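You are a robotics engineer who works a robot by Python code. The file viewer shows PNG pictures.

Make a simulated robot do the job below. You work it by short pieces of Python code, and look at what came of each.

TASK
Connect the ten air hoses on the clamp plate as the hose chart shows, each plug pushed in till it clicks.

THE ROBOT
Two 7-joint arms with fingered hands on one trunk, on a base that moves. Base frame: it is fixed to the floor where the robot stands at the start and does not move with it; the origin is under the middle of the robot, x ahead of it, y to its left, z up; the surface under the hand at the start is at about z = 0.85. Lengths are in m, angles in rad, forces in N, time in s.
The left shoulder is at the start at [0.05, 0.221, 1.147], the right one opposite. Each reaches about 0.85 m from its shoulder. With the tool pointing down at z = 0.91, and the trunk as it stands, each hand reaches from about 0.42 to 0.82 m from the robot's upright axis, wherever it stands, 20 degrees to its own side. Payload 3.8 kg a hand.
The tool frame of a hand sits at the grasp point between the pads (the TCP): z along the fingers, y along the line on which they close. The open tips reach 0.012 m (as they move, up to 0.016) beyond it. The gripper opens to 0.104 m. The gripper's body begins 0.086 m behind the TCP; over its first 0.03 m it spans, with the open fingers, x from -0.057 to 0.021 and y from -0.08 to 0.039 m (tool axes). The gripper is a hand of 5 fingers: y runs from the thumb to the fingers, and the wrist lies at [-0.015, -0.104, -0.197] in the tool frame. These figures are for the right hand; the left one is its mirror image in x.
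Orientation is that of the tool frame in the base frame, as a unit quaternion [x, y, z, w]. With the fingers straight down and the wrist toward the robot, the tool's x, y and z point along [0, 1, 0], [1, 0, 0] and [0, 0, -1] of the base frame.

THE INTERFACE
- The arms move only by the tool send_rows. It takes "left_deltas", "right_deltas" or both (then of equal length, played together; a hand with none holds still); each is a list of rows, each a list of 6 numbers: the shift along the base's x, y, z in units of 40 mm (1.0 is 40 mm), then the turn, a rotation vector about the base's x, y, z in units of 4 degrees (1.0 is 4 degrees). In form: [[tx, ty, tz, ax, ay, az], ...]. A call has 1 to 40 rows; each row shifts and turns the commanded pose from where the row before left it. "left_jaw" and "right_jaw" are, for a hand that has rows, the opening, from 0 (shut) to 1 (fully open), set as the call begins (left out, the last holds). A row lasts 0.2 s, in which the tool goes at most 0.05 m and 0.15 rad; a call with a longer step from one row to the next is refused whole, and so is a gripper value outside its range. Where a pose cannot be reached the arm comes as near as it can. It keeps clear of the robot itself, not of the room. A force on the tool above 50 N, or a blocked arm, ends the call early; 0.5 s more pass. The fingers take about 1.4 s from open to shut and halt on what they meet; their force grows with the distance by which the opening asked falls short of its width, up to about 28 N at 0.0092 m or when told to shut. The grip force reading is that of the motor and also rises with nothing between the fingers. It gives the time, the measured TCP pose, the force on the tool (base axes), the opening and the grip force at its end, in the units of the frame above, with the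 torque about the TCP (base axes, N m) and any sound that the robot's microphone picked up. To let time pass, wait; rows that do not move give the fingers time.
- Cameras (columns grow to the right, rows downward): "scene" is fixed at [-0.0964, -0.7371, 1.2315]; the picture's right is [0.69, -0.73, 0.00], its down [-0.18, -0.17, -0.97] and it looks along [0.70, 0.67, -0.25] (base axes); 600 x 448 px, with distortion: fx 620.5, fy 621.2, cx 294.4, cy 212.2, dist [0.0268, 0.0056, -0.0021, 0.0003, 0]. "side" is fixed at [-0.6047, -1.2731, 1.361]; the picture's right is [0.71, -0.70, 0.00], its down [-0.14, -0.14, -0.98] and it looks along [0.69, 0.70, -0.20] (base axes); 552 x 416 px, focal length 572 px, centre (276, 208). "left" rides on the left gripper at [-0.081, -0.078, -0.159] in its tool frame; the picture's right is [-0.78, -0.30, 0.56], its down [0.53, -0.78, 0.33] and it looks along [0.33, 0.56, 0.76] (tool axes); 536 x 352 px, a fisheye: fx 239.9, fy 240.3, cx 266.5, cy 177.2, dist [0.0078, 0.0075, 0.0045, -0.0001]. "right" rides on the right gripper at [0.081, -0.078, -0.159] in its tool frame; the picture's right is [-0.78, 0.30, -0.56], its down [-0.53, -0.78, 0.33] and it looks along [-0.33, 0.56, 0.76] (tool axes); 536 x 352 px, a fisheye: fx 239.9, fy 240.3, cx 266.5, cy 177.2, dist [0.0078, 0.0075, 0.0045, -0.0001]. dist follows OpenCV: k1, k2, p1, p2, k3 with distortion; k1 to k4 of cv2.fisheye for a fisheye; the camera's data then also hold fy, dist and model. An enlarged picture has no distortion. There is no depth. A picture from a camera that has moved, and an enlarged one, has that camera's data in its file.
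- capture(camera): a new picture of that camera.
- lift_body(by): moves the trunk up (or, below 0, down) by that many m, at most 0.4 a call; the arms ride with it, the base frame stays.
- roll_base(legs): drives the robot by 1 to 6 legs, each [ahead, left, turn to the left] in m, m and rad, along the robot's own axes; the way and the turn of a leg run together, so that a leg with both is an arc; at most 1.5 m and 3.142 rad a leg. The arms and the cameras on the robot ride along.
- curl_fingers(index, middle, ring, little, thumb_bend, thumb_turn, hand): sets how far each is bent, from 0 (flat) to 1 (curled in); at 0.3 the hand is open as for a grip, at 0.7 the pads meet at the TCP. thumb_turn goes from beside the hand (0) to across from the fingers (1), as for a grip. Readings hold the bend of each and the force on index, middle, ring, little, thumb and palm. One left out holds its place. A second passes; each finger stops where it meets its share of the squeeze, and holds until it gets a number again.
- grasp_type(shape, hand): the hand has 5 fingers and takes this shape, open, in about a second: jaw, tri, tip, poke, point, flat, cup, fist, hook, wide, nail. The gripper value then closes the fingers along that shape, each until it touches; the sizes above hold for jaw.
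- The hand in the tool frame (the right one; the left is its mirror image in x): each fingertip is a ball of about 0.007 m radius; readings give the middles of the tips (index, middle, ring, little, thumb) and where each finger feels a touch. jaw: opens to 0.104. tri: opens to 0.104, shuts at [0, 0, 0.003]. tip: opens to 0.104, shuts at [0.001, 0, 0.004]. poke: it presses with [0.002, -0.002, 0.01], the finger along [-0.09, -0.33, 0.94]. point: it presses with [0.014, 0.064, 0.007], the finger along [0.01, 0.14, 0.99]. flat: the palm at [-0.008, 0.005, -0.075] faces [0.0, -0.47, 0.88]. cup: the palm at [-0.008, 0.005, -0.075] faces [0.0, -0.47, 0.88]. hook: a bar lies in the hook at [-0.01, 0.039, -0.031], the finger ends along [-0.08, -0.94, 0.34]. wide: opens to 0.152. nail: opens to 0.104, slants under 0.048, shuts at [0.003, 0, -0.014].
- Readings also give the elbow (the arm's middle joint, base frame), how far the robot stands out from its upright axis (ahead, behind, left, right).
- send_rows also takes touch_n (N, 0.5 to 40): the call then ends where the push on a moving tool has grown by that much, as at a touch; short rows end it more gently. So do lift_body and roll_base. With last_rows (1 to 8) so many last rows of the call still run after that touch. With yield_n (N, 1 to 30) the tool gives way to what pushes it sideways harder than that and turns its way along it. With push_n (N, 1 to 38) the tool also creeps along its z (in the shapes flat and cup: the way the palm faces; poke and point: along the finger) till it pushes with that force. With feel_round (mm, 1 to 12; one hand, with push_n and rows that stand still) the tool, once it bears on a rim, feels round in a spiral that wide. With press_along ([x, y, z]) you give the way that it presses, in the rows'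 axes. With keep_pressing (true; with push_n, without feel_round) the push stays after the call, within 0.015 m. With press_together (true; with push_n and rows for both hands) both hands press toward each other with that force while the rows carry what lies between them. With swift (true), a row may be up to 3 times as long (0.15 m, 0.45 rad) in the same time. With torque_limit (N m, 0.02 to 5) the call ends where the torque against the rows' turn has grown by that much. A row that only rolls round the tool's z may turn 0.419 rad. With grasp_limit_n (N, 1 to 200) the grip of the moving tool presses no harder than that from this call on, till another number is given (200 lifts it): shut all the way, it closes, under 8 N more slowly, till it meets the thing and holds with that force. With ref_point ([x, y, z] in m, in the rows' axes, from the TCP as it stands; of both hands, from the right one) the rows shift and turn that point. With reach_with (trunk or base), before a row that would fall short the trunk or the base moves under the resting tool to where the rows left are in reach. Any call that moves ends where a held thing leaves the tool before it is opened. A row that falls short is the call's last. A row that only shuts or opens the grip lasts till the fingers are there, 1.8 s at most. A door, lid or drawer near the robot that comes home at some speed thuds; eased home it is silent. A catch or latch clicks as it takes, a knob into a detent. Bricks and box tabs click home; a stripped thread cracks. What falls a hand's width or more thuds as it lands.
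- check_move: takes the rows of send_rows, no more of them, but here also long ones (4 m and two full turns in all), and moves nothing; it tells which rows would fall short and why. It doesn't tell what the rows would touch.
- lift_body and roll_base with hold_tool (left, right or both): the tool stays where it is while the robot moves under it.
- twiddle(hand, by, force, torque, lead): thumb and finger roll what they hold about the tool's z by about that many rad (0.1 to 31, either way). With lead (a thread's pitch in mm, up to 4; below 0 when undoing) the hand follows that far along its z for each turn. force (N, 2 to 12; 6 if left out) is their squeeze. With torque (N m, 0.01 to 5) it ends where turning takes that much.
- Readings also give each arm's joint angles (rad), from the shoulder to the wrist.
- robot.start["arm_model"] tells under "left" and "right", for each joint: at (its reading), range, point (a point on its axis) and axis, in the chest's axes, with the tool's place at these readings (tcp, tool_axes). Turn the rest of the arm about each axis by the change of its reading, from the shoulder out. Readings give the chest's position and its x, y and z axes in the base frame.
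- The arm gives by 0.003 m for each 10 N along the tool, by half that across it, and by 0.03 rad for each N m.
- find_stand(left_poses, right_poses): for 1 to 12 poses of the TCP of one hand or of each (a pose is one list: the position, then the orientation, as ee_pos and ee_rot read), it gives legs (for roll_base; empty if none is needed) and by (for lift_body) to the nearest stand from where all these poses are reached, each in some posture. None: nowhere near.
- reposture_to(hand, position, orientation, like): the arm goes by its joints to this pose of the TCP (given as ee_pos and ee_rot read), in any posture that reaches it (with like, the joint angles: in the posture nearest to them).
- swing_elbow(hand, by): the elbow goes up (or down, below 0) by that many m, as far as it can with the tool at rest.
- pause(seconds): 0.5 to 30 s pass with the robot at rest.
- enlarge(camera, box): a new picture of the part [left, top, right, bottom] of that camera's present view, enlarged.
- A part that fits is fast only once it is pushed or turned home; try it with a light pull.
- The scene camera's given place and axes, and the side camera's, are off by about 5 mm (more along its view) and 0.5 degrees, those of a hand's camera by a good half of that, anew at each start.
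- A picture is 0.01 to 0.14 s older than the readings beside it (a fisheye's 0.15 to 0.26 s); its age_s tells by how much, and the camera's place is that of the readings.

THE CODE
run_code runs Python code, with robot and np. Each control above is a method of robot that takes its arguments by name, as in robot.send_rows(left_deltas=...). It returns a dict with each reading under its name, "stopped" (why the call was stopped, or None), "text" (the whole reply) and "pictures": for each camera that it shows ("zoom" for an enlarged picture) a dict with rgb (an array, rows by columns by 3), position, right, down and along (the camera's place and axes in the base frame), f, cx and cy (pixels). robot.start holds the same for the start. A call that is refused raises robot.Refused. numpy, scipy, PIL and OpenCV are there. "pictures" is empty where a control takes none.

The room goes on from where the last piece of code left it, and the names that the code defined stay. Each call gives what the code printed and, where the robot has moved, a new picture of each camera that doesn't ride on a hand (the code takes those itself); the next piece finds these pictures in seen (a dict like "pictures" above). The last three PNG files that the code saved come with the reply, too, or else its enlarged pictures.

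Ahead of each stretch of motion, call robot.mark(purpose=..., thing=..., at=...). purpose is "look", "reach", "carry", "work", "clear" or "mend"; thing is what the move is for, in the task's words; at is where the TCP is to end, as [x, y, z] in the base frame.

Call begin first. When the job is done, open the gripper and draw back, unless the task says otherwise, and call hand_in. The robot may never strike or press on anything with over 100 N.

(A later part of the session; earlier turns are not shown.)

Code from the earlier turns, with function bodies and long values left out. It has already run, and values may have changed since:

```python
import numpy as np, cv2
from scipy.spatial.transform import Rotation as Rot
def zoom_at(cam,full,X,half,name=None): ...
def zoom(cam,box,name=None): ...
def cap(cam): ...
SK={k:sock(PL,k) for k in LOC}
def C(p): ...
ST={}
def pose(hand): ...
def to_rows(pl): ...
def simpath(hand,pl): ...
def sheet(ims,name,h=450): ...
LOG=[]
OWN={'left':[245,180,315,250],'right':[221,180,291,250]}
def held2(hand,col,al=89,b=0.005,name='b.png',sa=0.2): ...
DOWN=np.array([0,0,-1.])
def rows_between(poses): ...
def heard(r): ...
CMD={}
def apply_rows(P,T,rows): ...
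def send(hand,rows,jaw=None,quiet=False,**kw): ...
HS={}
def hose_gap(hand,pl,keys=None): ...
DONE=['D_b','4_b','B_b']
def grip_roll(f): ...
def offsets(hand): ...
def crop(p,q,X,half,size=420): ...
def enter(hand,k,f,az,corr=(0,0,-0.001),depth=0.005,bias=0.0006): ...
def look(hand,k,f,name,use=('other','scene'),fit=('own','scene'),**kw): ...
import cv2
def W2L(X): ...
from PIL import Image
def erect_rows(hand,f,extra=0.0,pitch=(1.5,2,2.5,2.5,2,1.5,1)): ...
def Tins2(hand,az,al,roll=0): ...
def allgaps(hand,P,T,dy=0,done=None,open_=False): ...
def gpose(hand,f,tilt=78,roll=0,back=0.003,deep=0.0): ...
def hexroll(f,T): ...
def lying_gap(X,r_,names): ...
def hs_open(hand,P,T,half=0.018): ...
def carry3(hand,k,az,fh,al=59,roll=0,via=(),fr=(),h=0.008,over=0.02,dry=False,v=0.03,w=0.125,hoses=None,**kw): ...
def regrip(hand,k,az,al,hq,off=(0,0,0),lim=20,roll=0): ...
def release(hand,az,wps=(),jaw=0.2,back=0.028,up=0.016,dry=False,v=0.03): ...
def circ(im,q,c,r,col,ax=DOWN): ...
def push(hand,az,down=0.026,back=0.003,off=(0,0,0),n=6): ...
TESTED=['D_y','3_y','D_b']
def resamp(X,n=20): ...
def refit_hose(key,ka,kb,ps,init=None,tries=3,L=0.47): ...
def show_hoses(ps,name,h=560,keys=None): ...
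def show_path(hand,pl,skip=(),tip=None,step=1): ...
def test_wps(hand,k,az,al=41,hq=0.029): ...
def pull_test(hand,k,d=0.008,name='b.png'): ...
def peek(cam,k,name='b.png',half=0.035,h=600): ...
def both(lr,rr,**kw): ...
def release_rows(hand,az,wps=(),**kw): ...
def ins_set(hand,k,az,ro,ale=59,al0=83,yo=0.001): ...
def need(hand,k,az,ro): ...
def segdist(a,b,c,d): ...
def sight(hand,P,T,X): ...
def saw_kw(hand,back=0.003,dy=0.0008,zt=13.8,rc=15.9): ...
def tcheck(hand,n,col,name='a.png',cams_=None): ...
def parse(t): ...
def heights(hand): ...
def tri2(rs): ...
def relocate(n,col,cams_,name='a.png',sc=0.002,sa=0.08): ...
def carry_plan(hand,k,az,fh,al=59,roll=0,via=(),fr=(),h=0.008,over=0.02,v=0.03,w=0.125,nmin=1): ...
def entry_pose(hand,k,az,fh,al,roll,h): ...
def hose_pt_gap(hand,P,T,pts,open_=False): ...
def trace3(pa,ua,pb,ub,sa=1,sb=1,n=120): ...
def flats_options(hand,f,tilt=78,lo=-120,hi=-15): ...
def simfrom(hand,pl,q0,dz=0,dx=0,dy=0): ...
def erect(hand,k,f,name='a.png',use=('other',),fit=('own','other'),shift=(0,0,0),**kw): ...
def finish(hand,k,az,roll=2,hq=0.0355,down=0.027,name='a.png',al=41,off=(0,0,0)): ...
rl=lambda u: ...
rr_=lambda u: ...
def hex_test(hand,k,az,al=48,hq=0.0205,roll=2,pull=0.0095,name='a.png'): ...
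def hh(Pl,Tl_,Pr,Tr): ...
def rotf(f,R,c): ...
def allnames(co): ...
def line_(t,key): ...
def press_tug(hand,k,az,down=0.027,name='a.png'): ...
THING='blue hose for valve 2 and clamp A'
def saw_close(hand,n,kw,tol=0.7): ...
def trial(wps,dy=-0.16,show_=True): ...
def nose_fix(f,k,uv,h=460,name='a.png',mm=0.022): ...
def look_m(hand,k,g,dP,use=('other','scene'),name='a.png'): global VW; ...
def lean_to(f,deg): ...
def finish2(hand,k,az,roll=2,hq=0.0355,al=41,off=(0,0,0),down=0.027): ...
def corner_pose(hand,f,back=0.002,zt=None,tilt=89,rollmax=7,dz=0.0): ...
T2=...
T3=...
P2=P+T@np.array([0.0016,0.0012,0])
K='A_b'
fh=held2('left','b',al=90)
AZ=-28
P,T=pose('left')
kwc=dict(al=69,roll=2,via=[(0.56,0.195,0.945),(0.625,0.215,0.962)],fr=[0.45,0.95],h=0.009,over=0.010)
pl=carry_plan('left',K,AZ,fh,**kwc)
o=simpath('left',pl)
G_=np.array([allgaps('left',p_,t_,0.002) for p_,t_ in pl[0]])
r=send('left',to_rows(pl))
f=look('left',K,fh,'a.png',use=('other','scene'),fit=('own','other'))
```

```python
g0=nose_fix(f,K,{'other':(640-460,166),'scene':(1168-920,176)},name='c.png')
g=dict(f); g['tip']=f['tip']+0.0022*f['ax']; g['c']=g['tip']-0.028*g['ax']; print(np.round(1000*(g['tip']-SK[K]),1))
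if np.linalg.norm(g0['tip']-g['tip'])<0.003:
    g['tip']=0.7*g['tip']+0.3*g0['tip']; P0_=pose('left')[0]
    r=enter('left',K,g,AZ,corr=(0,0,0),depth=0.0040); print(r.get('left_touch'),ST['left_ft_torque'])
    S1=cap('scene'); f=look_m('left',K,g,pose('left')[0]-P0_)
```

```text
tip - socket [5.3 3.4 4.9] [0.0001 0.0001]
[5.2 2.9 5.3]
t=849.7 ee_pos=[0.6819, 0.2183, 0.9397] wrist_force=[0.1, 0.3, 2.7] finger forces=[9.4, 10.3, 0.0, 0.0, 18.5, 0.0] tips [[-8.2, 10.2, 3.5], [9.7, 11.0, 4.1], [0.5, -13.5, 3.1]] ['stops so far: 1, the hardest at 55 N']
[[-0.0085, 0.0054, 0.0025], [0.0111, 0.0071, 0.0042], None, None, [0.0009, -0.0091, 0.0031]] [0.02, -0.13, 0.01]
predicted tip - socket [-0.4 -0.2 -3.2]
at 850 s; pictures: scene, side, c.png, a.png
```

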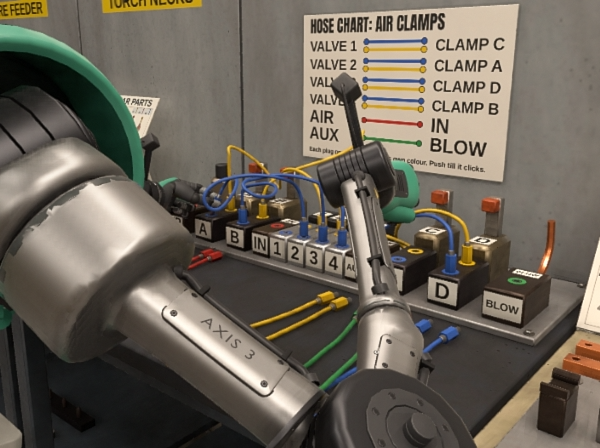

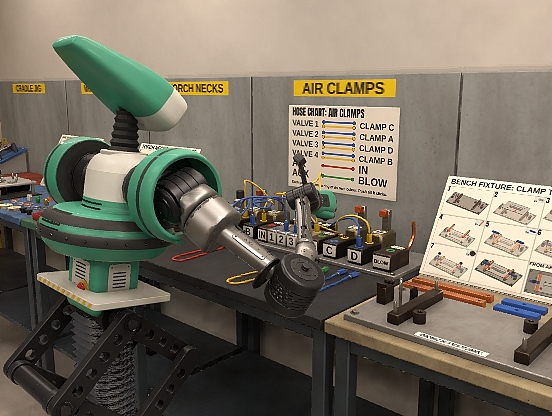

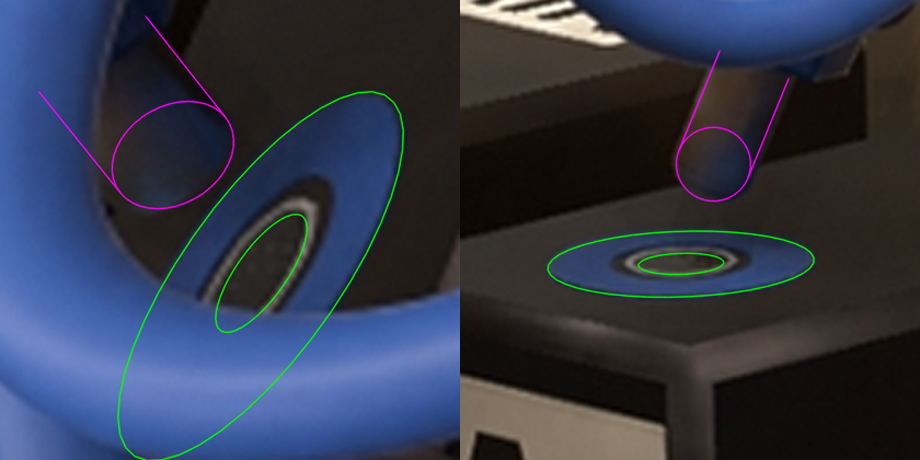

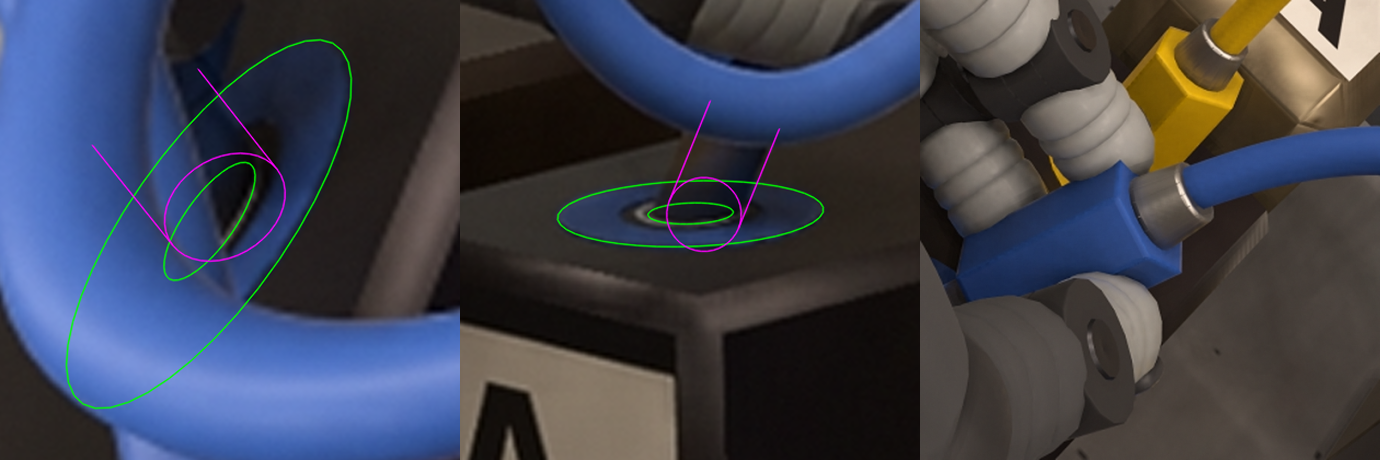

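```python
rows=erect_rows('left',f); P,T=pose('left'); Pe,Te=apply_rows(P,T,rows); print(np.round(1000*(Pe-SK[K]),1),allgaps('left',Pe,Te,0.003),np.degrees(np.arccos(-Te[2,2])))
robot.mark(purpose='work',thing=THING,at=list(map(float,SK[K]+[0,0,0.022])))
r=send('left',rows); print(ST['left_ft_torque'],r.get('left_touch'),heard(r))
S1=cap('scene'); g=dict(f); g['ax']=DOWN.copy(); g['tip']=SK[K]-[0,0,0.007]; g['c']=SK[K]+[0,0,0.021]
f=look_m('left',K,g,np.zeros(3))
def gripmid(hand):
    P,T=pose(hand); tc=ST[hand+'_touch']; fi=[np.array(c) for c in tc[:2] if c is not None]; return P+T@((np.mean(fi,0)+np.array(tc[4]))/2)
print(np.round(1000*(gripmid('left')-SK[K]),1))
```

```text
[-2.8  2.8 19.2] [ 4  9 30 36] 56.784950524664026
t=852.0 ee_pos=[0.6709, 0.2249, 0.9324] wrist_force=[-2.8, -1.0, 5.4] finger forces=[10.0, 8.3, 0.1, 0.0, 19.2, 0.0] tips [[-8.7, 10.7, 3.5], [8.9, 9.4, 2.7], [-1.3, -10.8, 2.4]] ['stops so far: 1, the hardest at 55 N']
[-0.04, 0.0, 0.0] [[-0.0084, 0.006, 0.0024], [0.0083, 0.0056, 0.008], None, None, [-0.001, -0.0076, 0.0028]] []
predicted tip - socket [ 0.  0. -7.]
[-2.  -0.8 18.9]
at 852 s; pictures: scene, side, a.png
```

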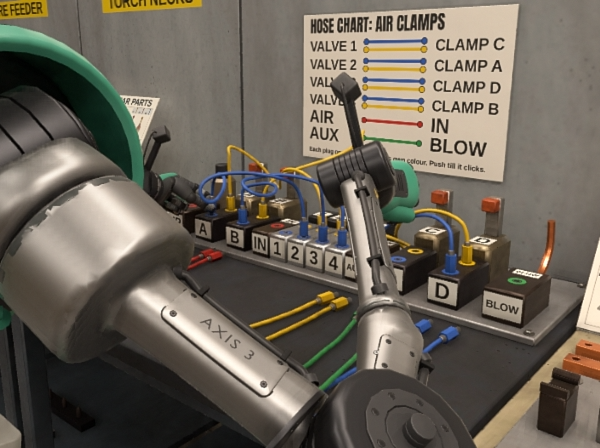

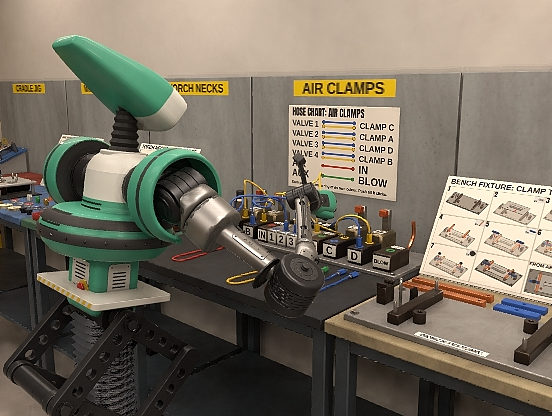

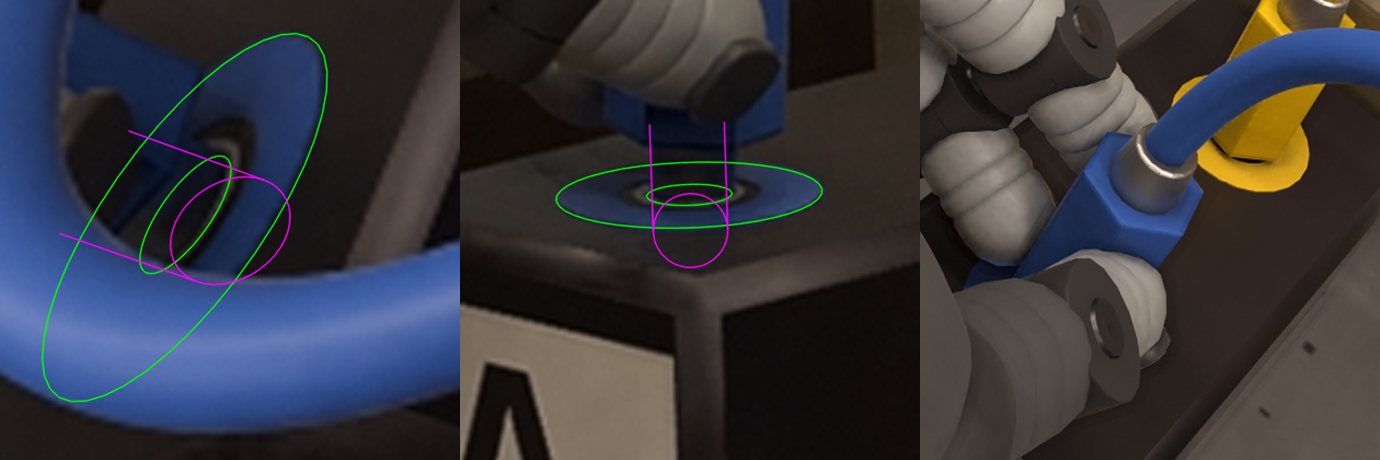

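```python
def finish3(hand,k,az,roll=2,hq=0.0353,al=41,off=(0,0,0),down=0.026,al2=48,pull=0.0115,test=True):
    oh='left' if hand=='right' else 'right'
    r=regrip(hand,k,az,al,hq,lim=22,roll=roll,off=off); print(r.get(hand+'_touch'),offsets(hand) if r.get(hand+'_touch') else None); ff=ST[hand+'_finger forces']
    if not(ff[4]>3.5 and ff[1]+ff[0]>3.0):
        sheet([peek(oh,k,name=None),zoom(hand,OWN[hand])],'a.png',450); return 'no grip'
    return press_test(hand,k,az,roll,down,al2,pull,test)
def press_test(hand,k,az,roll=2,down=0.026,al2=48,pull=0.0115,test=True):
    oh='left' if hand=='right' else 'right'
    r=push(hand,az,down=down,back=0.003)
    if not heard(r) or r['stopped'] or not test:
        sheet([peek(oh,k,name=None),zoom(hand,OWN[hand])],'a.png',450); return 'pressed, not tested'
    r=hex_test(hand,k,az,al=al2,roll=roll,pull=pull); return 'tested'
print(finish3('left',K,AZ,off=(-0.0008,0,0)))
```

```text
t=854.1 ee_pos=[0.6736, 0.2243, 0.9479] wrist_force=[0.3, 0.1, 0.9] finger forces=[0.0, 0.1, 0.0, 0.0, 0.1, 0.1] tips [[-8.6, 16.3, 4.4], [8.4, 17.9, 3.7], [-0.6, -18.0, 2.5]] ['stops so far: 1, the hardest at 55 N']
t=855.5 ee_pos=[0.6733, 0.2239, 0.9483] wrist_force=[-0.4, -0.8, -0.5] finger forces=[5.1, 8.3, 0.0, 0.0, 14.4, 0.0] tips [[-8.3, 6.3, 4.3], [10.0, 10.1, 4.3], [0.7, -13.2, 2.9]] ['stops so far: 1, the hardest at 55 N']
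[[-0.0053, 0.0027, 0.0022], [0.0077, 0.0069, 0.0088], None, None, [0.0011, -0.0083, 0.004]] [-2.1, 4.5, 1.1]
t=857.2 ee_pos=[0.6709, 0.224, 0.9377] wrist_force=[-1.5, -0.3, 21.4] finger forces=[36.7, 33.5, 0.0, 0.0, 24.4, 0.0] tips [[-9.4, 7.1, 4.0], [7.1, 11.3, 5.0], [-3.1, -10.7, 1.7]] ['heard: snap', 'stops so far: 1, the hardest at 55 N']
['heard: snap'] [[-0.0072, 0.006, 0.0047], [0.0053, 0.0092, 0.0066], None, None, [-0.0043, -0.0051, 0.0019]] [0.13, -0.08, 0.01]
t=858.5 ee_pos=[0.6743, 0.2252, 0.9344] wrist_force=[0.4, 0.6, 0.0] finger forces=[0.0, 0.0, 0.0, 0.0, 0.1, 0.0] tips [[-9.4, 18.0, 3.6], [7.7, 18.5, 3.9], [0.9, -19.0, 2.7]] ['stops so far: 1, the hardest at 55 N']
t=859.9 ee_pos=[0.6742, 0.2255, 0.9343] wrist_force=[-0.4, 1.6, 0.4] finger forces=[8.2, 9.4, 0.0, 0.0, 16.4, 0.0] tips [[-8.8, 8.9, 3.8], [8.0, 8.8, 2.8], [0.0, -13.6, 1.5]] ['stops so far: 1, the hardest at 55 N']
[0.3, 1.7, 2.0]
t=861.4 ee_pos=[0.6742, 0.2242, 0.9455] wrist_force=[-1.5, 2.3, -7.9] finger forces=[3.4, 11.6, 0.0, 0.1, 19.7, 0.0] tips [[-12.0, 0.9, 2.5], [11.7, 8.5, 5.5], [6.3, -11.4, 2.6]] ['stops so far: 1, the hardest at 55 N']
rise 11.2 [] [0.15 0.64 0.11] [-1.91, 1.34, -9.36]
tested
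at 862 s; pictures: scene, side, a.png
```

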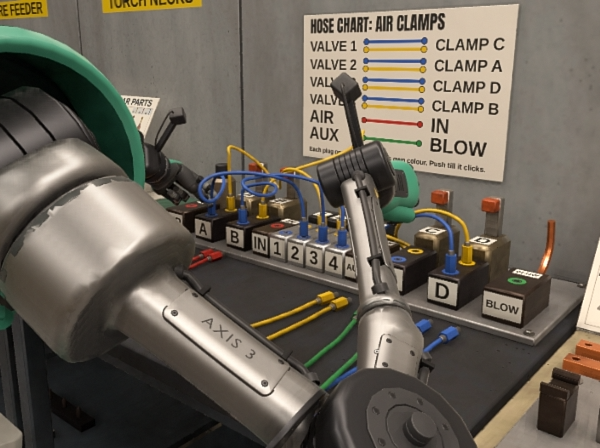

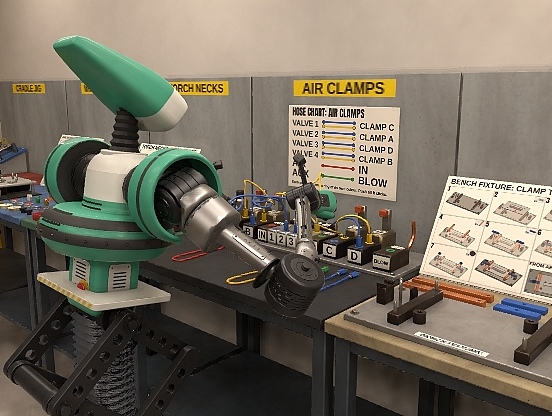

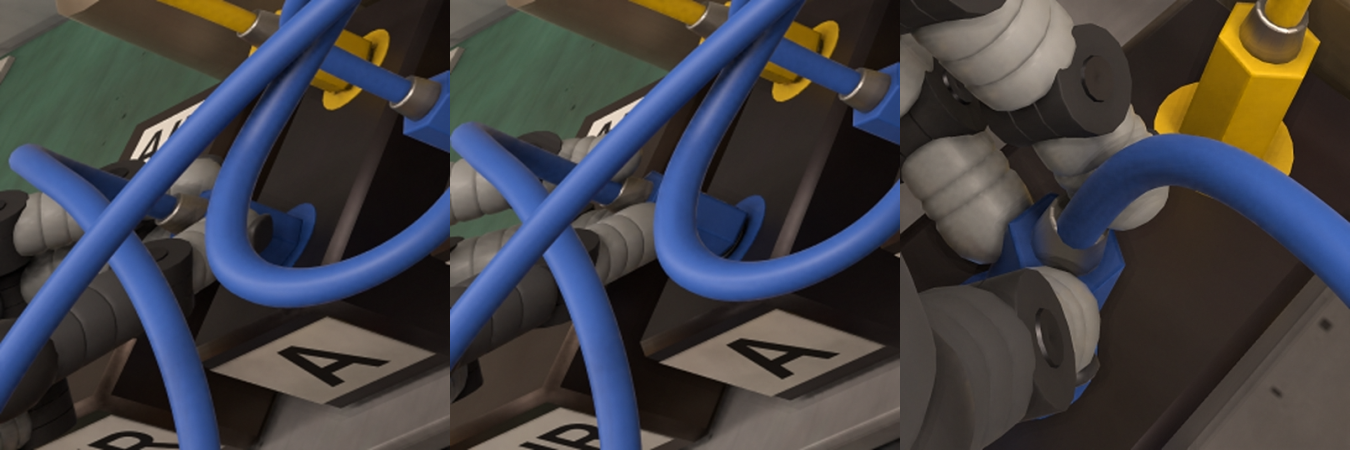

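```python
S1=cap('scene'); D1=cap('side')
sheet([zoom_at('scene',C(S1),SK[K]+[0,0,0.012],18),zoom('scene',[180,140,350,270])],'a.png',520)
sheet([cap('left'),cap('right')],'b.png',460)
```

```text
at 862 s; pictures: a.png, b.png
```

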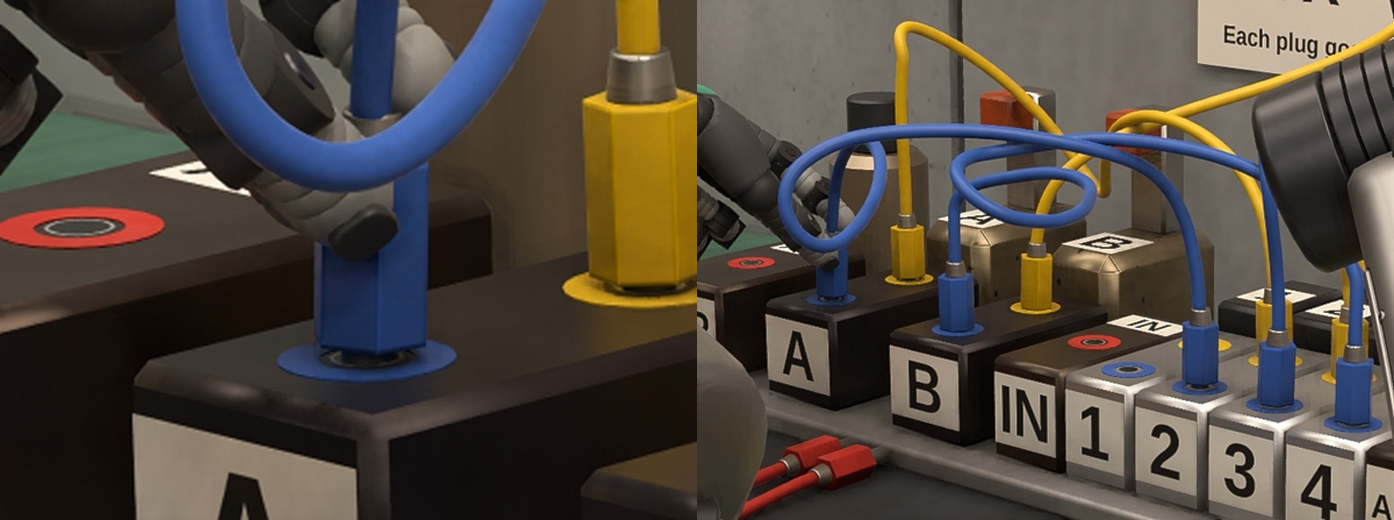

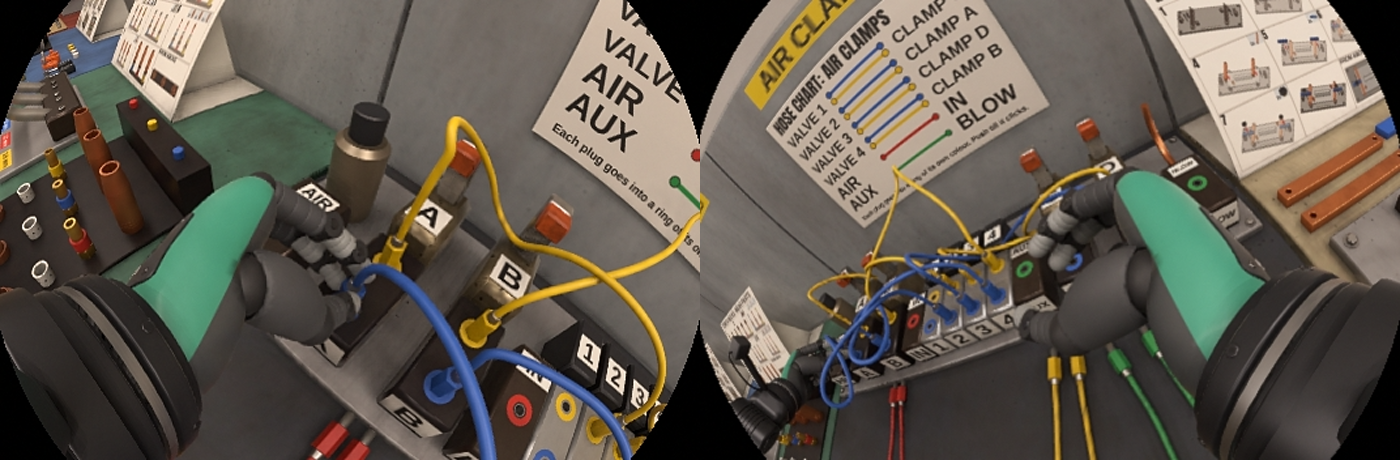

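```python
ims=[]
for k in ['A_b','A_y','B_b','B_y','2_b','3_b','4_b','D_b','D_y']:
    p=zoom_at('scene',C(S1),SK[k]+[0,0,0.006],37); q=C(p); half=q['f']*0.016/np.linalg.norm(SK[k]-q['position']); im,M=crop(p,q,SK[k]+[0,0,0.006],half); im=cv2.resize(im,(300,300),interpolation=cv2.INTER_CUBIC); cv2.putText(im,k,(5,25),0,0.9,(255,255,255),2); ims.append(im)
ims.append(np.zeros_like(ims[0])); Image.fromarray(np.vstack([np.hstack(ims[:5]),np.hstack(ims[5:])])).save('a.png')
```

```text
at 862 s; pictures: a.png
```

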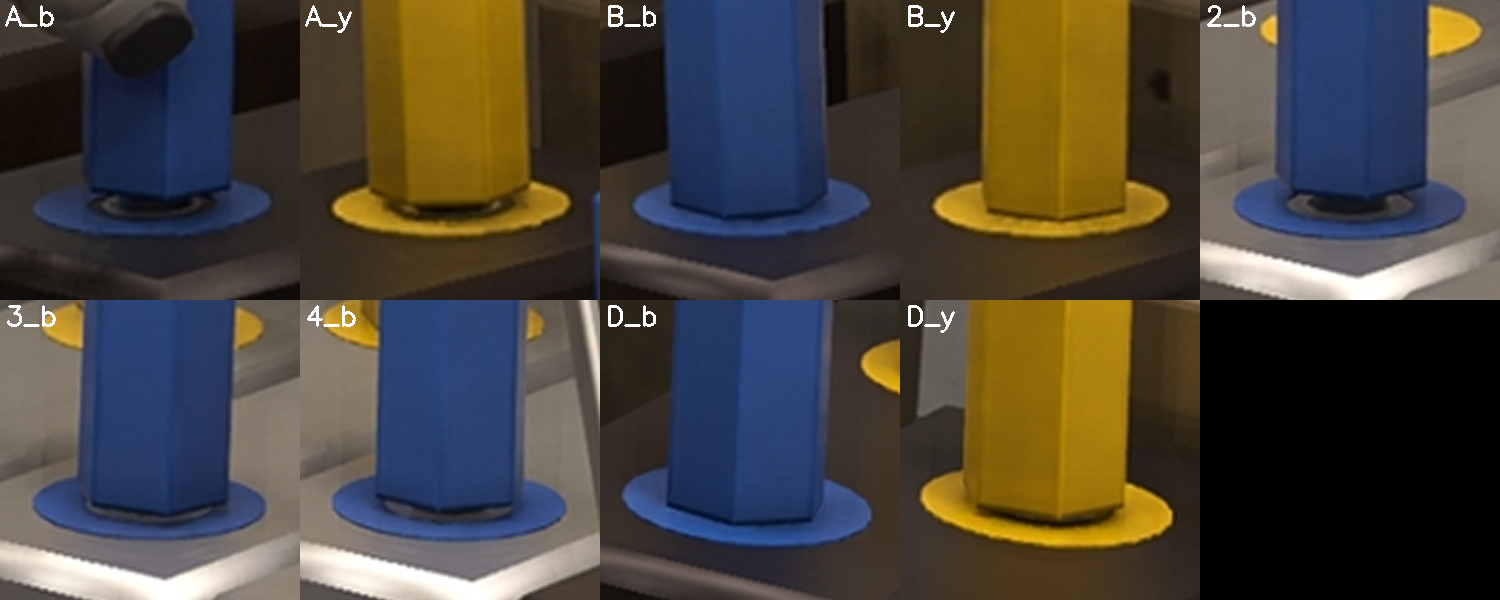

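```python
def nearest_sock(P): return min(SK,key=lambda k:np.linalg.norm(SK[k][:2]-P[:2]))
last=-99
for i,t in enumerate(LOG):
    hd=line_(t,'heard') or ''
    if 'snap' in hd or 'pop' in hd:
        last=i; H_=min(('left','right'),key=lambda h_:abs(eval(line_(t,h_+'_ee_pos'))[2]-0.94))
    if i-last<=5:
        P_=np.array(eval(line_(t,H_+'_ee_pos')))
        if abs(P_[2]-0.945)<0.025: print(i,line_(t,'t:'),H_[0],nearest_sock(P_),'z %.1f'%(1000*(P_[2]-0.9117)),line_(t,H_+'_wrist_force'),line_(t,H_+'_mean force'),eval(line_(t,H_+'_finger forces'))[4],hd)
print(TESTED)
```

```text
0 51.1 r D_b z 34.3 [2.5, -4.7, 20.5] [1.43, -4.7, 18.2] 4.9 snap
1 52.0 r D_b z 35.8 [1.4, -3.4, 7.0] None 3.1 
2 53.0 r D_b z 39.8 [0.7, -3.3, -4.9] None 0.3 
3 54.9 r D_b z 42.0 [0.7, -0.3, -0.2] [0.13, -1.06, -0.78] 0.1 
22 101.1 l 4_b z 11.6 [-3.8, 8.0, 13.2] [-2.66, 3.16, 11.91] 16.2 snap
60 207.6 l B_b z 26.6 [-1.2, 0.7, 22.6] None 20.3 snap
61 208.7 l B_b z 30.5 [-0.9, 0.5, -0.2] None 12.0 
115 310.9 l 3_b z 26.0 [-4.0, 1.6, 16.2] None 19.5 snap
116 311.9 l 3_b z 30.3 [-2.2, 1.2, 0.1] None 16.1 
117 315.1 l 1_b z 48.8 [0.4, -0.6, -0.1] None 0.1 
118 317.3 l 1_b z 49.2 [-0.7, -0.6, 0.1] [0.21, -0.7, 0.1] 0.0 
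119 321.7 l 1_b z 49.2 [0.3, -1.0, -0.1] None 0.1 
120 323.0 l 1_b z 49.5 [-0.4, -0.9, 0.0] None 0.0 
142 365.9 r D_y z 26.1 [0.5, -2.3, 18.8] None 18.6 snap
143 367.0 r D_y z 30.1 [-0.4, -0.6, -10.6] None 15.4 
144 368.7 r D_y z 42.2 [0.0, 0.9, 0.5] None 0.1 
159 394.4 r 3_y z 29.3 [0.3, -1.2, 27.0] None 29.8 snap
160 395.3 r 3_y z 32.1 [-3.7, 1.0, 0.0] None 19.1 
161 396.2 r 3_y z 37.6 [-1.4, 0.2, -4.7] None 14.7 
162 397.5 r 3_y z 46.4 [1.0, 0.0, 1.3] [0.71, 0.11, 0.92] 12.8 pop
163 398.4 r 3_y z 50.9 [-0.6, 0.1, 0.1] None 13.2 
164 399.8 r 3_y z 41.9 [1.1, -0.5, 3.5] None 17.3 
165 401.4 r 3_y z 33.6 [2.3, 0.0, 29.1] None 26.1 snap
166 402.5 r 3_y z 44.7 [1.3, -1.7, -4.7] None 13.1 
168 405.1 r 3_y z 55.9 [0.9, -0.6, -0.3] None 14.7 
169 406.6 r 3_y z 40.3 [-2.7, 0.9, 3.2] None 21.4 
170 408.6 r 3_y z 38.0 [1.1, -0.2, 0.2] None 0.0 
172 412.2 r 3_y z 30.7 [7.2, 1.9, 31.8] None 23.6 snap
173 413.1 r 3_y z 33.9 [4.0, 2.3, -7.1] None 16.1 
175 417.9 r 4_b z 32.0 [0.4, 1.2, -0.7] None 0.0 
176 419.3 r 4_b z 32.4 [0.4, 0.1, 1.3] [0.21, -0.05, 0.25] 8.5 
177 420.2 r 4_b z 36.8 [1.3, -0.5, -8.4] None 11.5 
250 573.5 l B_y z 31.7 [2.5, 1.9, 28.9] None 33.2 snap
251 574.6 l B_y z 31.1 [0.7, -0.3, -0.5] None 0.0 
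252 576.4 l B_y z 30.2 [-2.5, 0.0, -0.5] [-0.98, 0.19, -0.05] 15.5 
253 577.5 l B_y z 32.3 [-3.1, 1.3, -6.7] None 20.0 
263 598.1 r 4_y z 30.2 [0.3, -2.8, 25.3] None 31.8 snap
264 599.4 r 4_y z 34.6 [1.6, -0.3, -7.2] None 14.8 
289 673.9 l 2_y z 27.0 [-3.9, 0.6, 21.7] None 32.0 snap
290 675.1 l 2_y z 31.2 [-1.7, 2.4, -1.9] None 14.9 
291 676.4 l 2_y z 36.4 [-1.8, 2.1, -5.9] None 13.9 
292 678.3 l 2_y z 31.1 [0.2, -0.3, 0.9] None 0.0 
293 679.7 l 2_y z 31.3 [1.2, 0.0, 1.0] [0.18, -0.53, 0.94] 8.1 
294 681.0 l 2_y z 42.5 [0.4, 1.4, 0.5] None 19.1 pop
295 683.1 l 2_y z 39.1 [-1.8, 0.5, 6.1] None 17.9 
296 685.2 l 2_y z 49.9 [-0.4, 0.4, -0.4] None 0.1 
297 686.9 l 2_y z 48.7 [-0.1, -0.6, 0.1] None 0.0 
309 722.4 l 2_y z 29.3 [3.1, -0.8, 25.5] None 25.3 snap
310 723.5 l 2_y z 32.1 [1.5, -3.4, -4.8] None 17.5 
311 725.2 l 2_y z 36.5 [2.9, -3.7, -2.9] [1.92, -3.14, -5.05] 14.5 
312 726.9 l 2_y z 23.5 [-0.6, -0.9, 1.8] None 0.1 
313 728.5 l 2_y z 23.3 [0.8, -2.2, 0.4] [-0.06, -1.14, 0.92] 18.0 
314 730.0 l 2_y z 27.2 [-3.1, -3.3, -7.3] [-0.57, -4.17, -8.26] 21.3 
326 764.6 l A_y z 29.8 [-3.7, 2.7, 25.2] None 26.4 snap
327 766.0 l A_y z 33.4 [-0.9, 1.3, -0.2] None 15.5 
328 768.2 l A_y z 22.0 [0.7, 0.5, 0.4] None 0.0 
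329 769.7 l A_y z 22.0 [-0.6, -0.9, -1.0] [-0.01, -0.63, 0.01] 21.5 
330 771.3 l A_y z 27.2 [-1.2, -2.7, -9.8] [0.69, -3.27, -9.32] 22.4 
357 825.9 l 2_b z 28.3 [1.3, -1.1, 26.3] None 27.9 snap
358 827.1 l 2_b z 34.0 [-0.2, 0.9, -0.9] None 16.2 
359 828.9 l 2_b z 22.2 [-0.3, -0.7, 0.3] None 0.0 
360 830.2 l 2_b z 22.1 [1.1, 0.5, 0.4] [-0.34, 0.44, 0.28] 13.6 
361 831.6 l 2_b z 28.6 [-2.4, 0.8, -5.7] [-2.06, 0.32, -6.55] 19.0 
362 832.3 l 2_b z 29.6 [-3.1, 1.0, -9.6] [-2.87, 0.14, -9.79] 18.2 
373 857.2 l A_b z 26.0 [-1.5, -0.3, 21.4] None 24.4 snap
374 858.5 l A_b z 22.7 [0.4, 0.6, 0.0] None 0.1 
375 859.9 l A_b z 22.6 [-0.4, 1.6, 0.4] [0.15, 0.64, 0.11] 16.4 
376 861.4 l A_b z 33.8 [-1.5, 2.3, -7.9] [-1.91, 1.34, -9.36] 19.7 
['D_y', '3_y', 'D_b', '4_b', '3_b', 'B_b', 'B_y', '4_y', '2_y', 'A_y', '2_b']
at 862 s; pictures: none, as the robot has not moved
```

```python
for i,t in enumerate(LOG):
    for H_ in('left','right'):
        P_=np.array(eval(line_(t,H_+'_ee_pos'))); F_=eval(line_(t,H_+'_wrist_force')); k=nearest_sock(P_)
        if abs(P_[2]-0.945)<0.025 and np.linalg.norm(SK[k][:2]-P_[:2])<0.012 and F_[2]<-3: print(i,line_(t,'t:'),H_[0],k,'z %.1f'%(1000*(P_[2]-0.9117)),F_,line_(t,H_+'_mean force'),eval(line_(t,H_+'_finger forces'))[:5],line_(t,'heard'))
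import glob,os
print(os.getcwd(),len(glob.glob('*.png')),sorted(glob.glob('*.png'))[-10:])
```

```text
2 53.0 r D_b z 39.8 [0.7, -3.3, -4.9] None [1.4, 0.0, 0.0, 0.0, 0.3] None
143 367.0 r D_y z 30.1 [-0.4, -0.6, -10.6] None [6.0, 10.1, 0.0, 0.0, 15.4] None
161 396.2 r 3_y z 37.6 [-1.4, 0.2, -4.7] None [3.2, 11.4, 0.0, 0.0, 14.7] None
166 402.5 r 3_y z 44.7 [1.3, -1.7, -4.7] None [3.2, 15.9, 0.0, 0.1, 13.1] None
173 413.1 r 3_y z 33.9 [4.0, 2.3, -7.1] None [5.2, 14.4, 0.0, 0.1, 16.1] None
177 420.2 r 4_b z 36.8 [1.3, -0.5, -8.4] None [0.1, 10.7, 0.1, 0.0, 11.5] None
184 432.3 l 3_b z 28.4 [0.5, -1.8, -6.7] None [7.0, 11.9, 0.0, 0.0, 18.7] None
185 433.1 l 3_b z 31.1 [0.9, -2.3, -9.6] [1.55, -1.55, -8.16] [6.2, 11.7, 0.1, 0.0, 18.7] None
189 441.0 l B_b z 28.1 [3.3, -2.4, -8.1] None [5.3, 13.0, 0.0, 0.0, 19.7] None
253 577.5 l B_y z 32.3 [-3.1, 1.3, -6.7] None [3.2, 14.8, 0.0, 0.0, 20.0] None
264 599.4 r 4_y z 34.6 [1.6, -0.3, -7.2] None [3.9, 11.3, 0.0, 0.0, 14.8] None
291 676.4 l 2_y z 36.4 [-1.8, 2.1, -5.9] None [0.5, 11.8, 0.0, 0.0, 13.9] None
310 723.5 l 2_y z 32.1 [1.5, -3.4, -4.8] None [6.7, 16.9, 0.0, 0.0, 17.5] None
314 730.0 l 2_y z 27.2 [-3.1, -3.3, -7.3] [-0.57, -4.17, -8.26] [10.4, 17.0, 0.0, 0.0, 21.3] None
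330 771.3 l A_y z 27.2 [-1.2, -2.7, -9.8] [0.69, -3.27, -9.32] [8.0, 14.0, 0.0, 0.0, 22.4] None
361 831.6 l 2_b z 28.6 [-2.4, 0.8, -5.7] [-2.06, 0.32, -6.55] [9.4, 10.6, 0.1, 0.1, 19.0] None
362 832.3 l 2_b z 29.6 [-3.1, 1.0, -9.6] [-2.87, 0.14, -9.79] [9.3, 11.1, 0.0, 0.0, 18.2] None
376 861.4 l A_b z 33.8 [-1.5, 2.3, -7.9] [-1.91, 1.34, -9.36] [3.4, 11.6, 0.0, 0.1, 19.7] None
/workdir/runs/start0 123 ['u5.png', 'u6.png', 'u7.png', 'u8.png', 'z1.png', 'z2.png', 'z3.png', 'za.png', 'zb.png', 'zc.png']
at 862 s; pictures: none, as the robot has not moved
```

```python
def gapview(k,half=0.016,n=300):
    p=zoom_at('scene',C(S1),SK[k]+[0,0,0.006],37); q=C(p); im,M=crop(p,q,SK[k]+[0,0,0.006],q['f']*half/np.linalg.norm(SK[k]-q['position'])); im=cv2.resize(im,(n,n),interpolation=cv2.INTER_CUBIC); cv2.putText(im,k,(5,25),0,0.9,(255,255,255),2); return im
g0_=gapview(K)
print(np.round(1000*(CMD['left'][0]-pose('left')[0]),1))
robot.mark(purpose='work',thing=THING,at=list(map(float,SK[K]+[0,0,0.025])))
r=send('left',[[-0.0003/0.04,0,-0.0045/0.04,0,0,0]]*4); print(heard(r),r.get('left_touch'))
_=cap('side'); Image.fromarray(np.hstack([g0_,gapview(K)])).save('a.png')
```

```text
[0.  1.3 0.3]
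t=862.8 ee_pos=[0.6734, 0.2247, 0.9407] wrist_force=[-2.9, 1.1, 12.4] finger forces=[11.0, 16.4, 0.0, 0.0, 23.3, 0.0] tips [[-11.2, 3.5, 4.3], [6.7, 8.7, 5.6], [4.9, -11.1, 2.7]] ['stops so far: 1, the hardest at 55 N']
[] [[-0.0091, 0.0016, 0.0037], [0.0061, 0.0061, 0.0076], None, None, [0.0042, -0.0074, 0.004]]
at 863 s; pictures: scene, side, a.png
```

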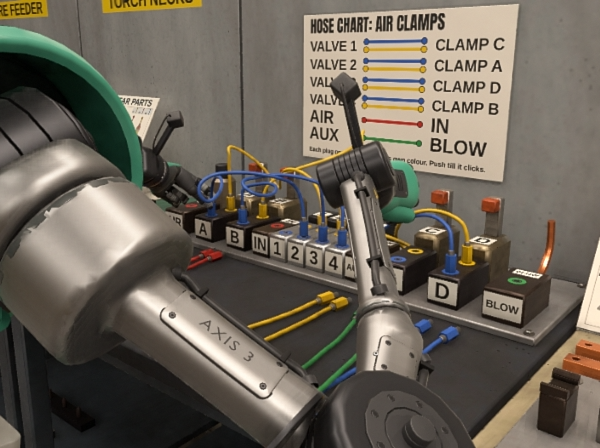

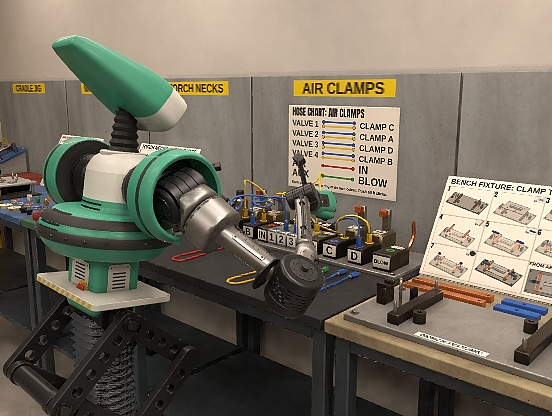

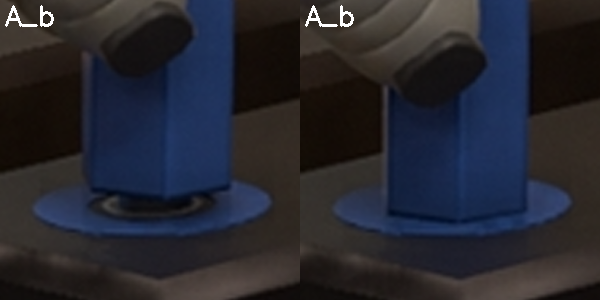

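```python
DONE.append('A_b'); TESTED.append('A_b')
for i,t in enumerate(LOG):
    for H_ in('left','right'):
        P_=np.array(eval(line_(t,H_+'_ee_pos'))); F_=eval(line_(t,H_+'_wrist_force'))
        if abs(P_[2]-0.945)<0.03 and np.linalg.norm(SK['D_b'][:2]-P_[:2])<0.02: print(i,line_(t,'t:'),H_[0],'z %.1f'%(1000*(P_[2]-0.9117)),F_,line_(t,H_+'_mean force'),eval(line_(t,H_+'_finger forces'))[:5],line_(t,'heard'))
print([(i,line_(t,'t:')) for i,t in enumerate(LOG) if 172<=i<=192])
```

```text
0 51.1 r z 34.3 [2.5, -4.7, 20.5] [1.43, -4.7, 18.2] [19.3, 0.1, 0.0, 0.1, 4.9] snap
1 52.0 r z 35.8 [1.4, -3.4, 7.0] None [9.3, 0.1, 0.0, 0.0, 3.1] None
2 53.0 r z 39.8 [0.7, -3.3, -4.9] None [1.4, 0.0, 0.0, 0.0, 0.3] None
3 54.9 r z 42.0 [0.7, -0.3, -0.2] [0.13, -1.06, -0.78] [0.0, 0.1, 0.0, 0.1, 0.1] None
[(172, '412.2'), (173, '413.1'), (174, '415.7'), (175, '417.9'), (176, '419.3'), (177, '420.2'), (178, '423.5'), (179, '424.9'), (180, '425.8'), (181, '427.5'), (182, '429.8'), (183, '431.2'), (184, '432.3'), (185, '433.1'), (186, '434.2'), (187, '438.3'), (188, '440.1'), (189, '441.0'), (190, '442.0'), (191, '444.7'), (192, '450.0')]
at 863 s; pictures: none, as the robot has not moved
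```

```python
if 'D_b' in TESTED: TESTED.remove('D_b')
S1=cap('scene'); zs=zoom('scene',[185,135,345,255]); zr=zoom('right',[70,170,230,330]); print(zs['rgb'].shape,zr['rgb'].shape)
sheet([zs,zr],'a.png',660)
```

```text
(447, 600, 3) (536, 536, 3)
at 863 s; pictures: a.png
```

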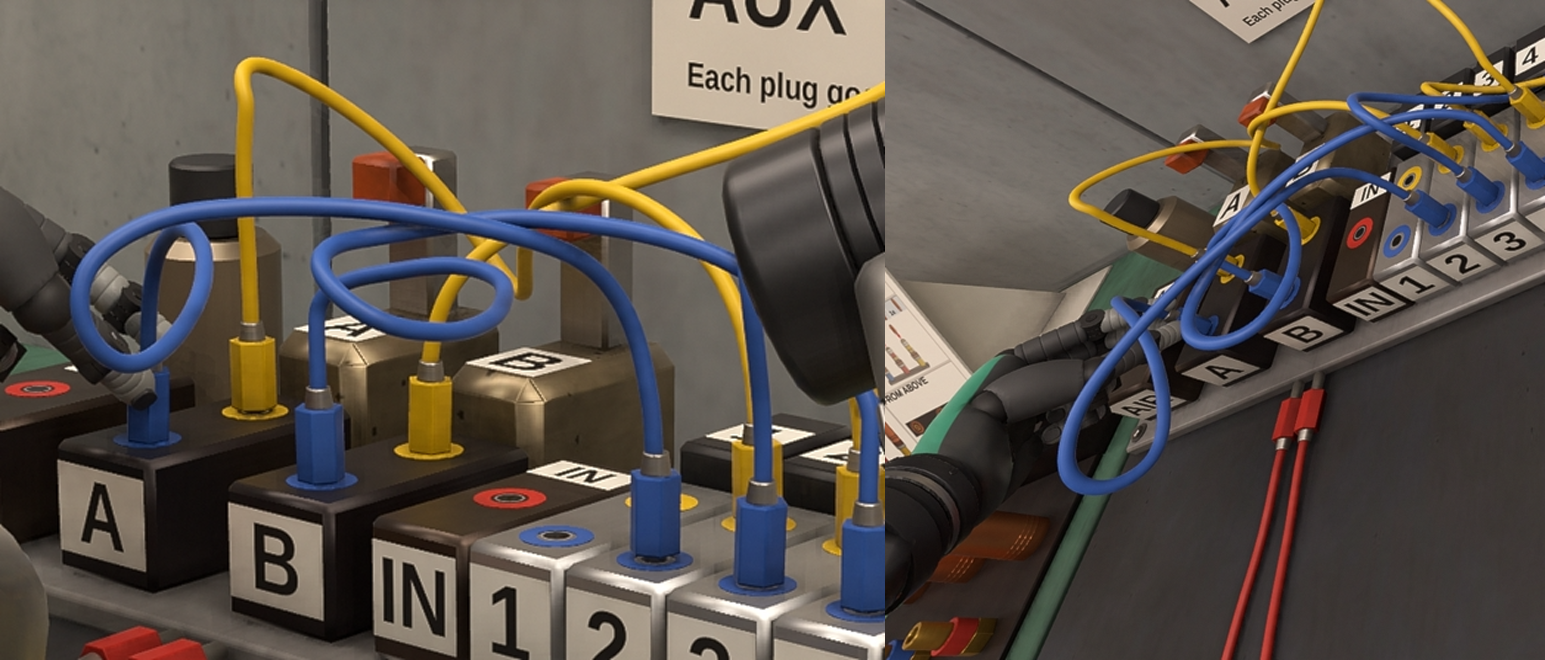

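```python
sa=447/660; sb=536/660; o_=885
def U2(l): return [(u-o_,v) for u,v in l]
HS['2Ab']=resamp(trace3(zs,[(653,450),(645,360),(610,280),(550,240),(450,215),(300,207),(180,215),(110,240),(78,295),(92,345),(135,365),(180,335),(203,280),(195,238),(172,232),(152,270),(149,340)],zr,U2([(1412,198),(1375,180),(1325,172),(1275,195),(1215,250),(1160,310),(1110,365),(1075,415),(1066,460),(1085,487),(1120,480),(1155,440),(1160,380),(1145,325),(1118,302),(1140,312),(1165,322)]),sa,sb),30)
HS['4Bb']=resamp(trace3(zs,[(316,385),(318,310),(350,277),(420,262),(485,270),(506,298),(480,323),(420,332),(350,312),(320,268),(345,240),(430,222),(540,217),(650,232),(740,265)],zr,U2([(1252,275),(1222,258),(1225,235),(1262,203),(1288,215),(1296,250),(1285,300),(1250,335),(1205,345),(1187,315),(1205,270),(1260,200),(1330,145),(1390,118),(1440,113)]),sa,sb),24)
HS['4Bb']=np.vstack([HS['4Bb'],[0.685,-0.09,0.985],SK['4_b']+[0,0,0.033]])
HS['2Ay']=resamp(trace3(zs,[(752,420),(738,320),(700,240),(640,200),(580,186),(535,205),(524,250),(521,294),(490,250),(420,165),(330,100),(262,66),(243,90),(250,320)],zr,U2([(1425,135),(1385,115),(1340,104),(1295,106),(1262,115),(1253,132),(1262,145),(1275,148),(1230,146),(1170,150),(1110,170),(1075,197),(1090,213),(1195,252)]),sa,sb),30)
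for k in('2Ab','4Bb','2Ay'): print(k,np.round(HS[k][::2],3).tolist())
show_hoses([zs,cap('left')],'a.png',500)
```

```text
len 0.478 mean miss 0.0008
len 0.524 mean miss 0.0024
len 0.595 mean miss 0.0011
2Ab [[0.681, -0.024, 0.952], [0.684, -0.016, 0.979], [0.671, -0.009, 1.008], [0.644, 0.001, 1.024], [0.615, 0.015, 1.031], [0.588, 0.033, 1.034], [0.567, 0.058, 1.032], [0.546, 0.079, 1.021], [0.54, 0.078, 0.992], [0.57, 0.083, 0.986], [0.597, 0.101, 0.989], [0.62, 0.124, 0.993], [0.639, 0.15, 0.998], [0.654, 0.179, 0.993], [0.663, 0.201, 0.972]]
4Bb [[0.68, 0.135, 0.948], [0.683, 0.129, 0.974], [0.663, 0.092, 0.991], [0.681, 0.062, 0.998], [0.66, 0.023, 0.996], [0.626, -0.006, 1.0], [0.585, -0.006, 1.003], [0.593, 0.03, 1.017], [0.63, 0.013, 1.027], [0.658, -0.022, 1.027], [0.678, -0.061, 1.017], [0.653, -0.097, 1.024], [0.685, -0.09, 0.985]]
2Ay [[0.74, -0.017, 0.948], [0.767, 0.011, 0.949], [0.751, 0.006, 0.985], [0.747, 0.033, 1.01], [0.758, 0.072, 1.012], [0.766, 0.109, 0.998], [0.783, 0.135, 0.972], [0.796, 0.165, 0.972], [0.792, 0.193, 0.999], [0.78, 0.224, 1.019], [0.745, 0.221, 1.04], [0.728, 0.23, 1.02], [0.738, 0.249, 0.985], [0.747, 0.262, 0.947], [0.742, 0.246, 0.926]]
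at 863 s; pictures: a.png
```

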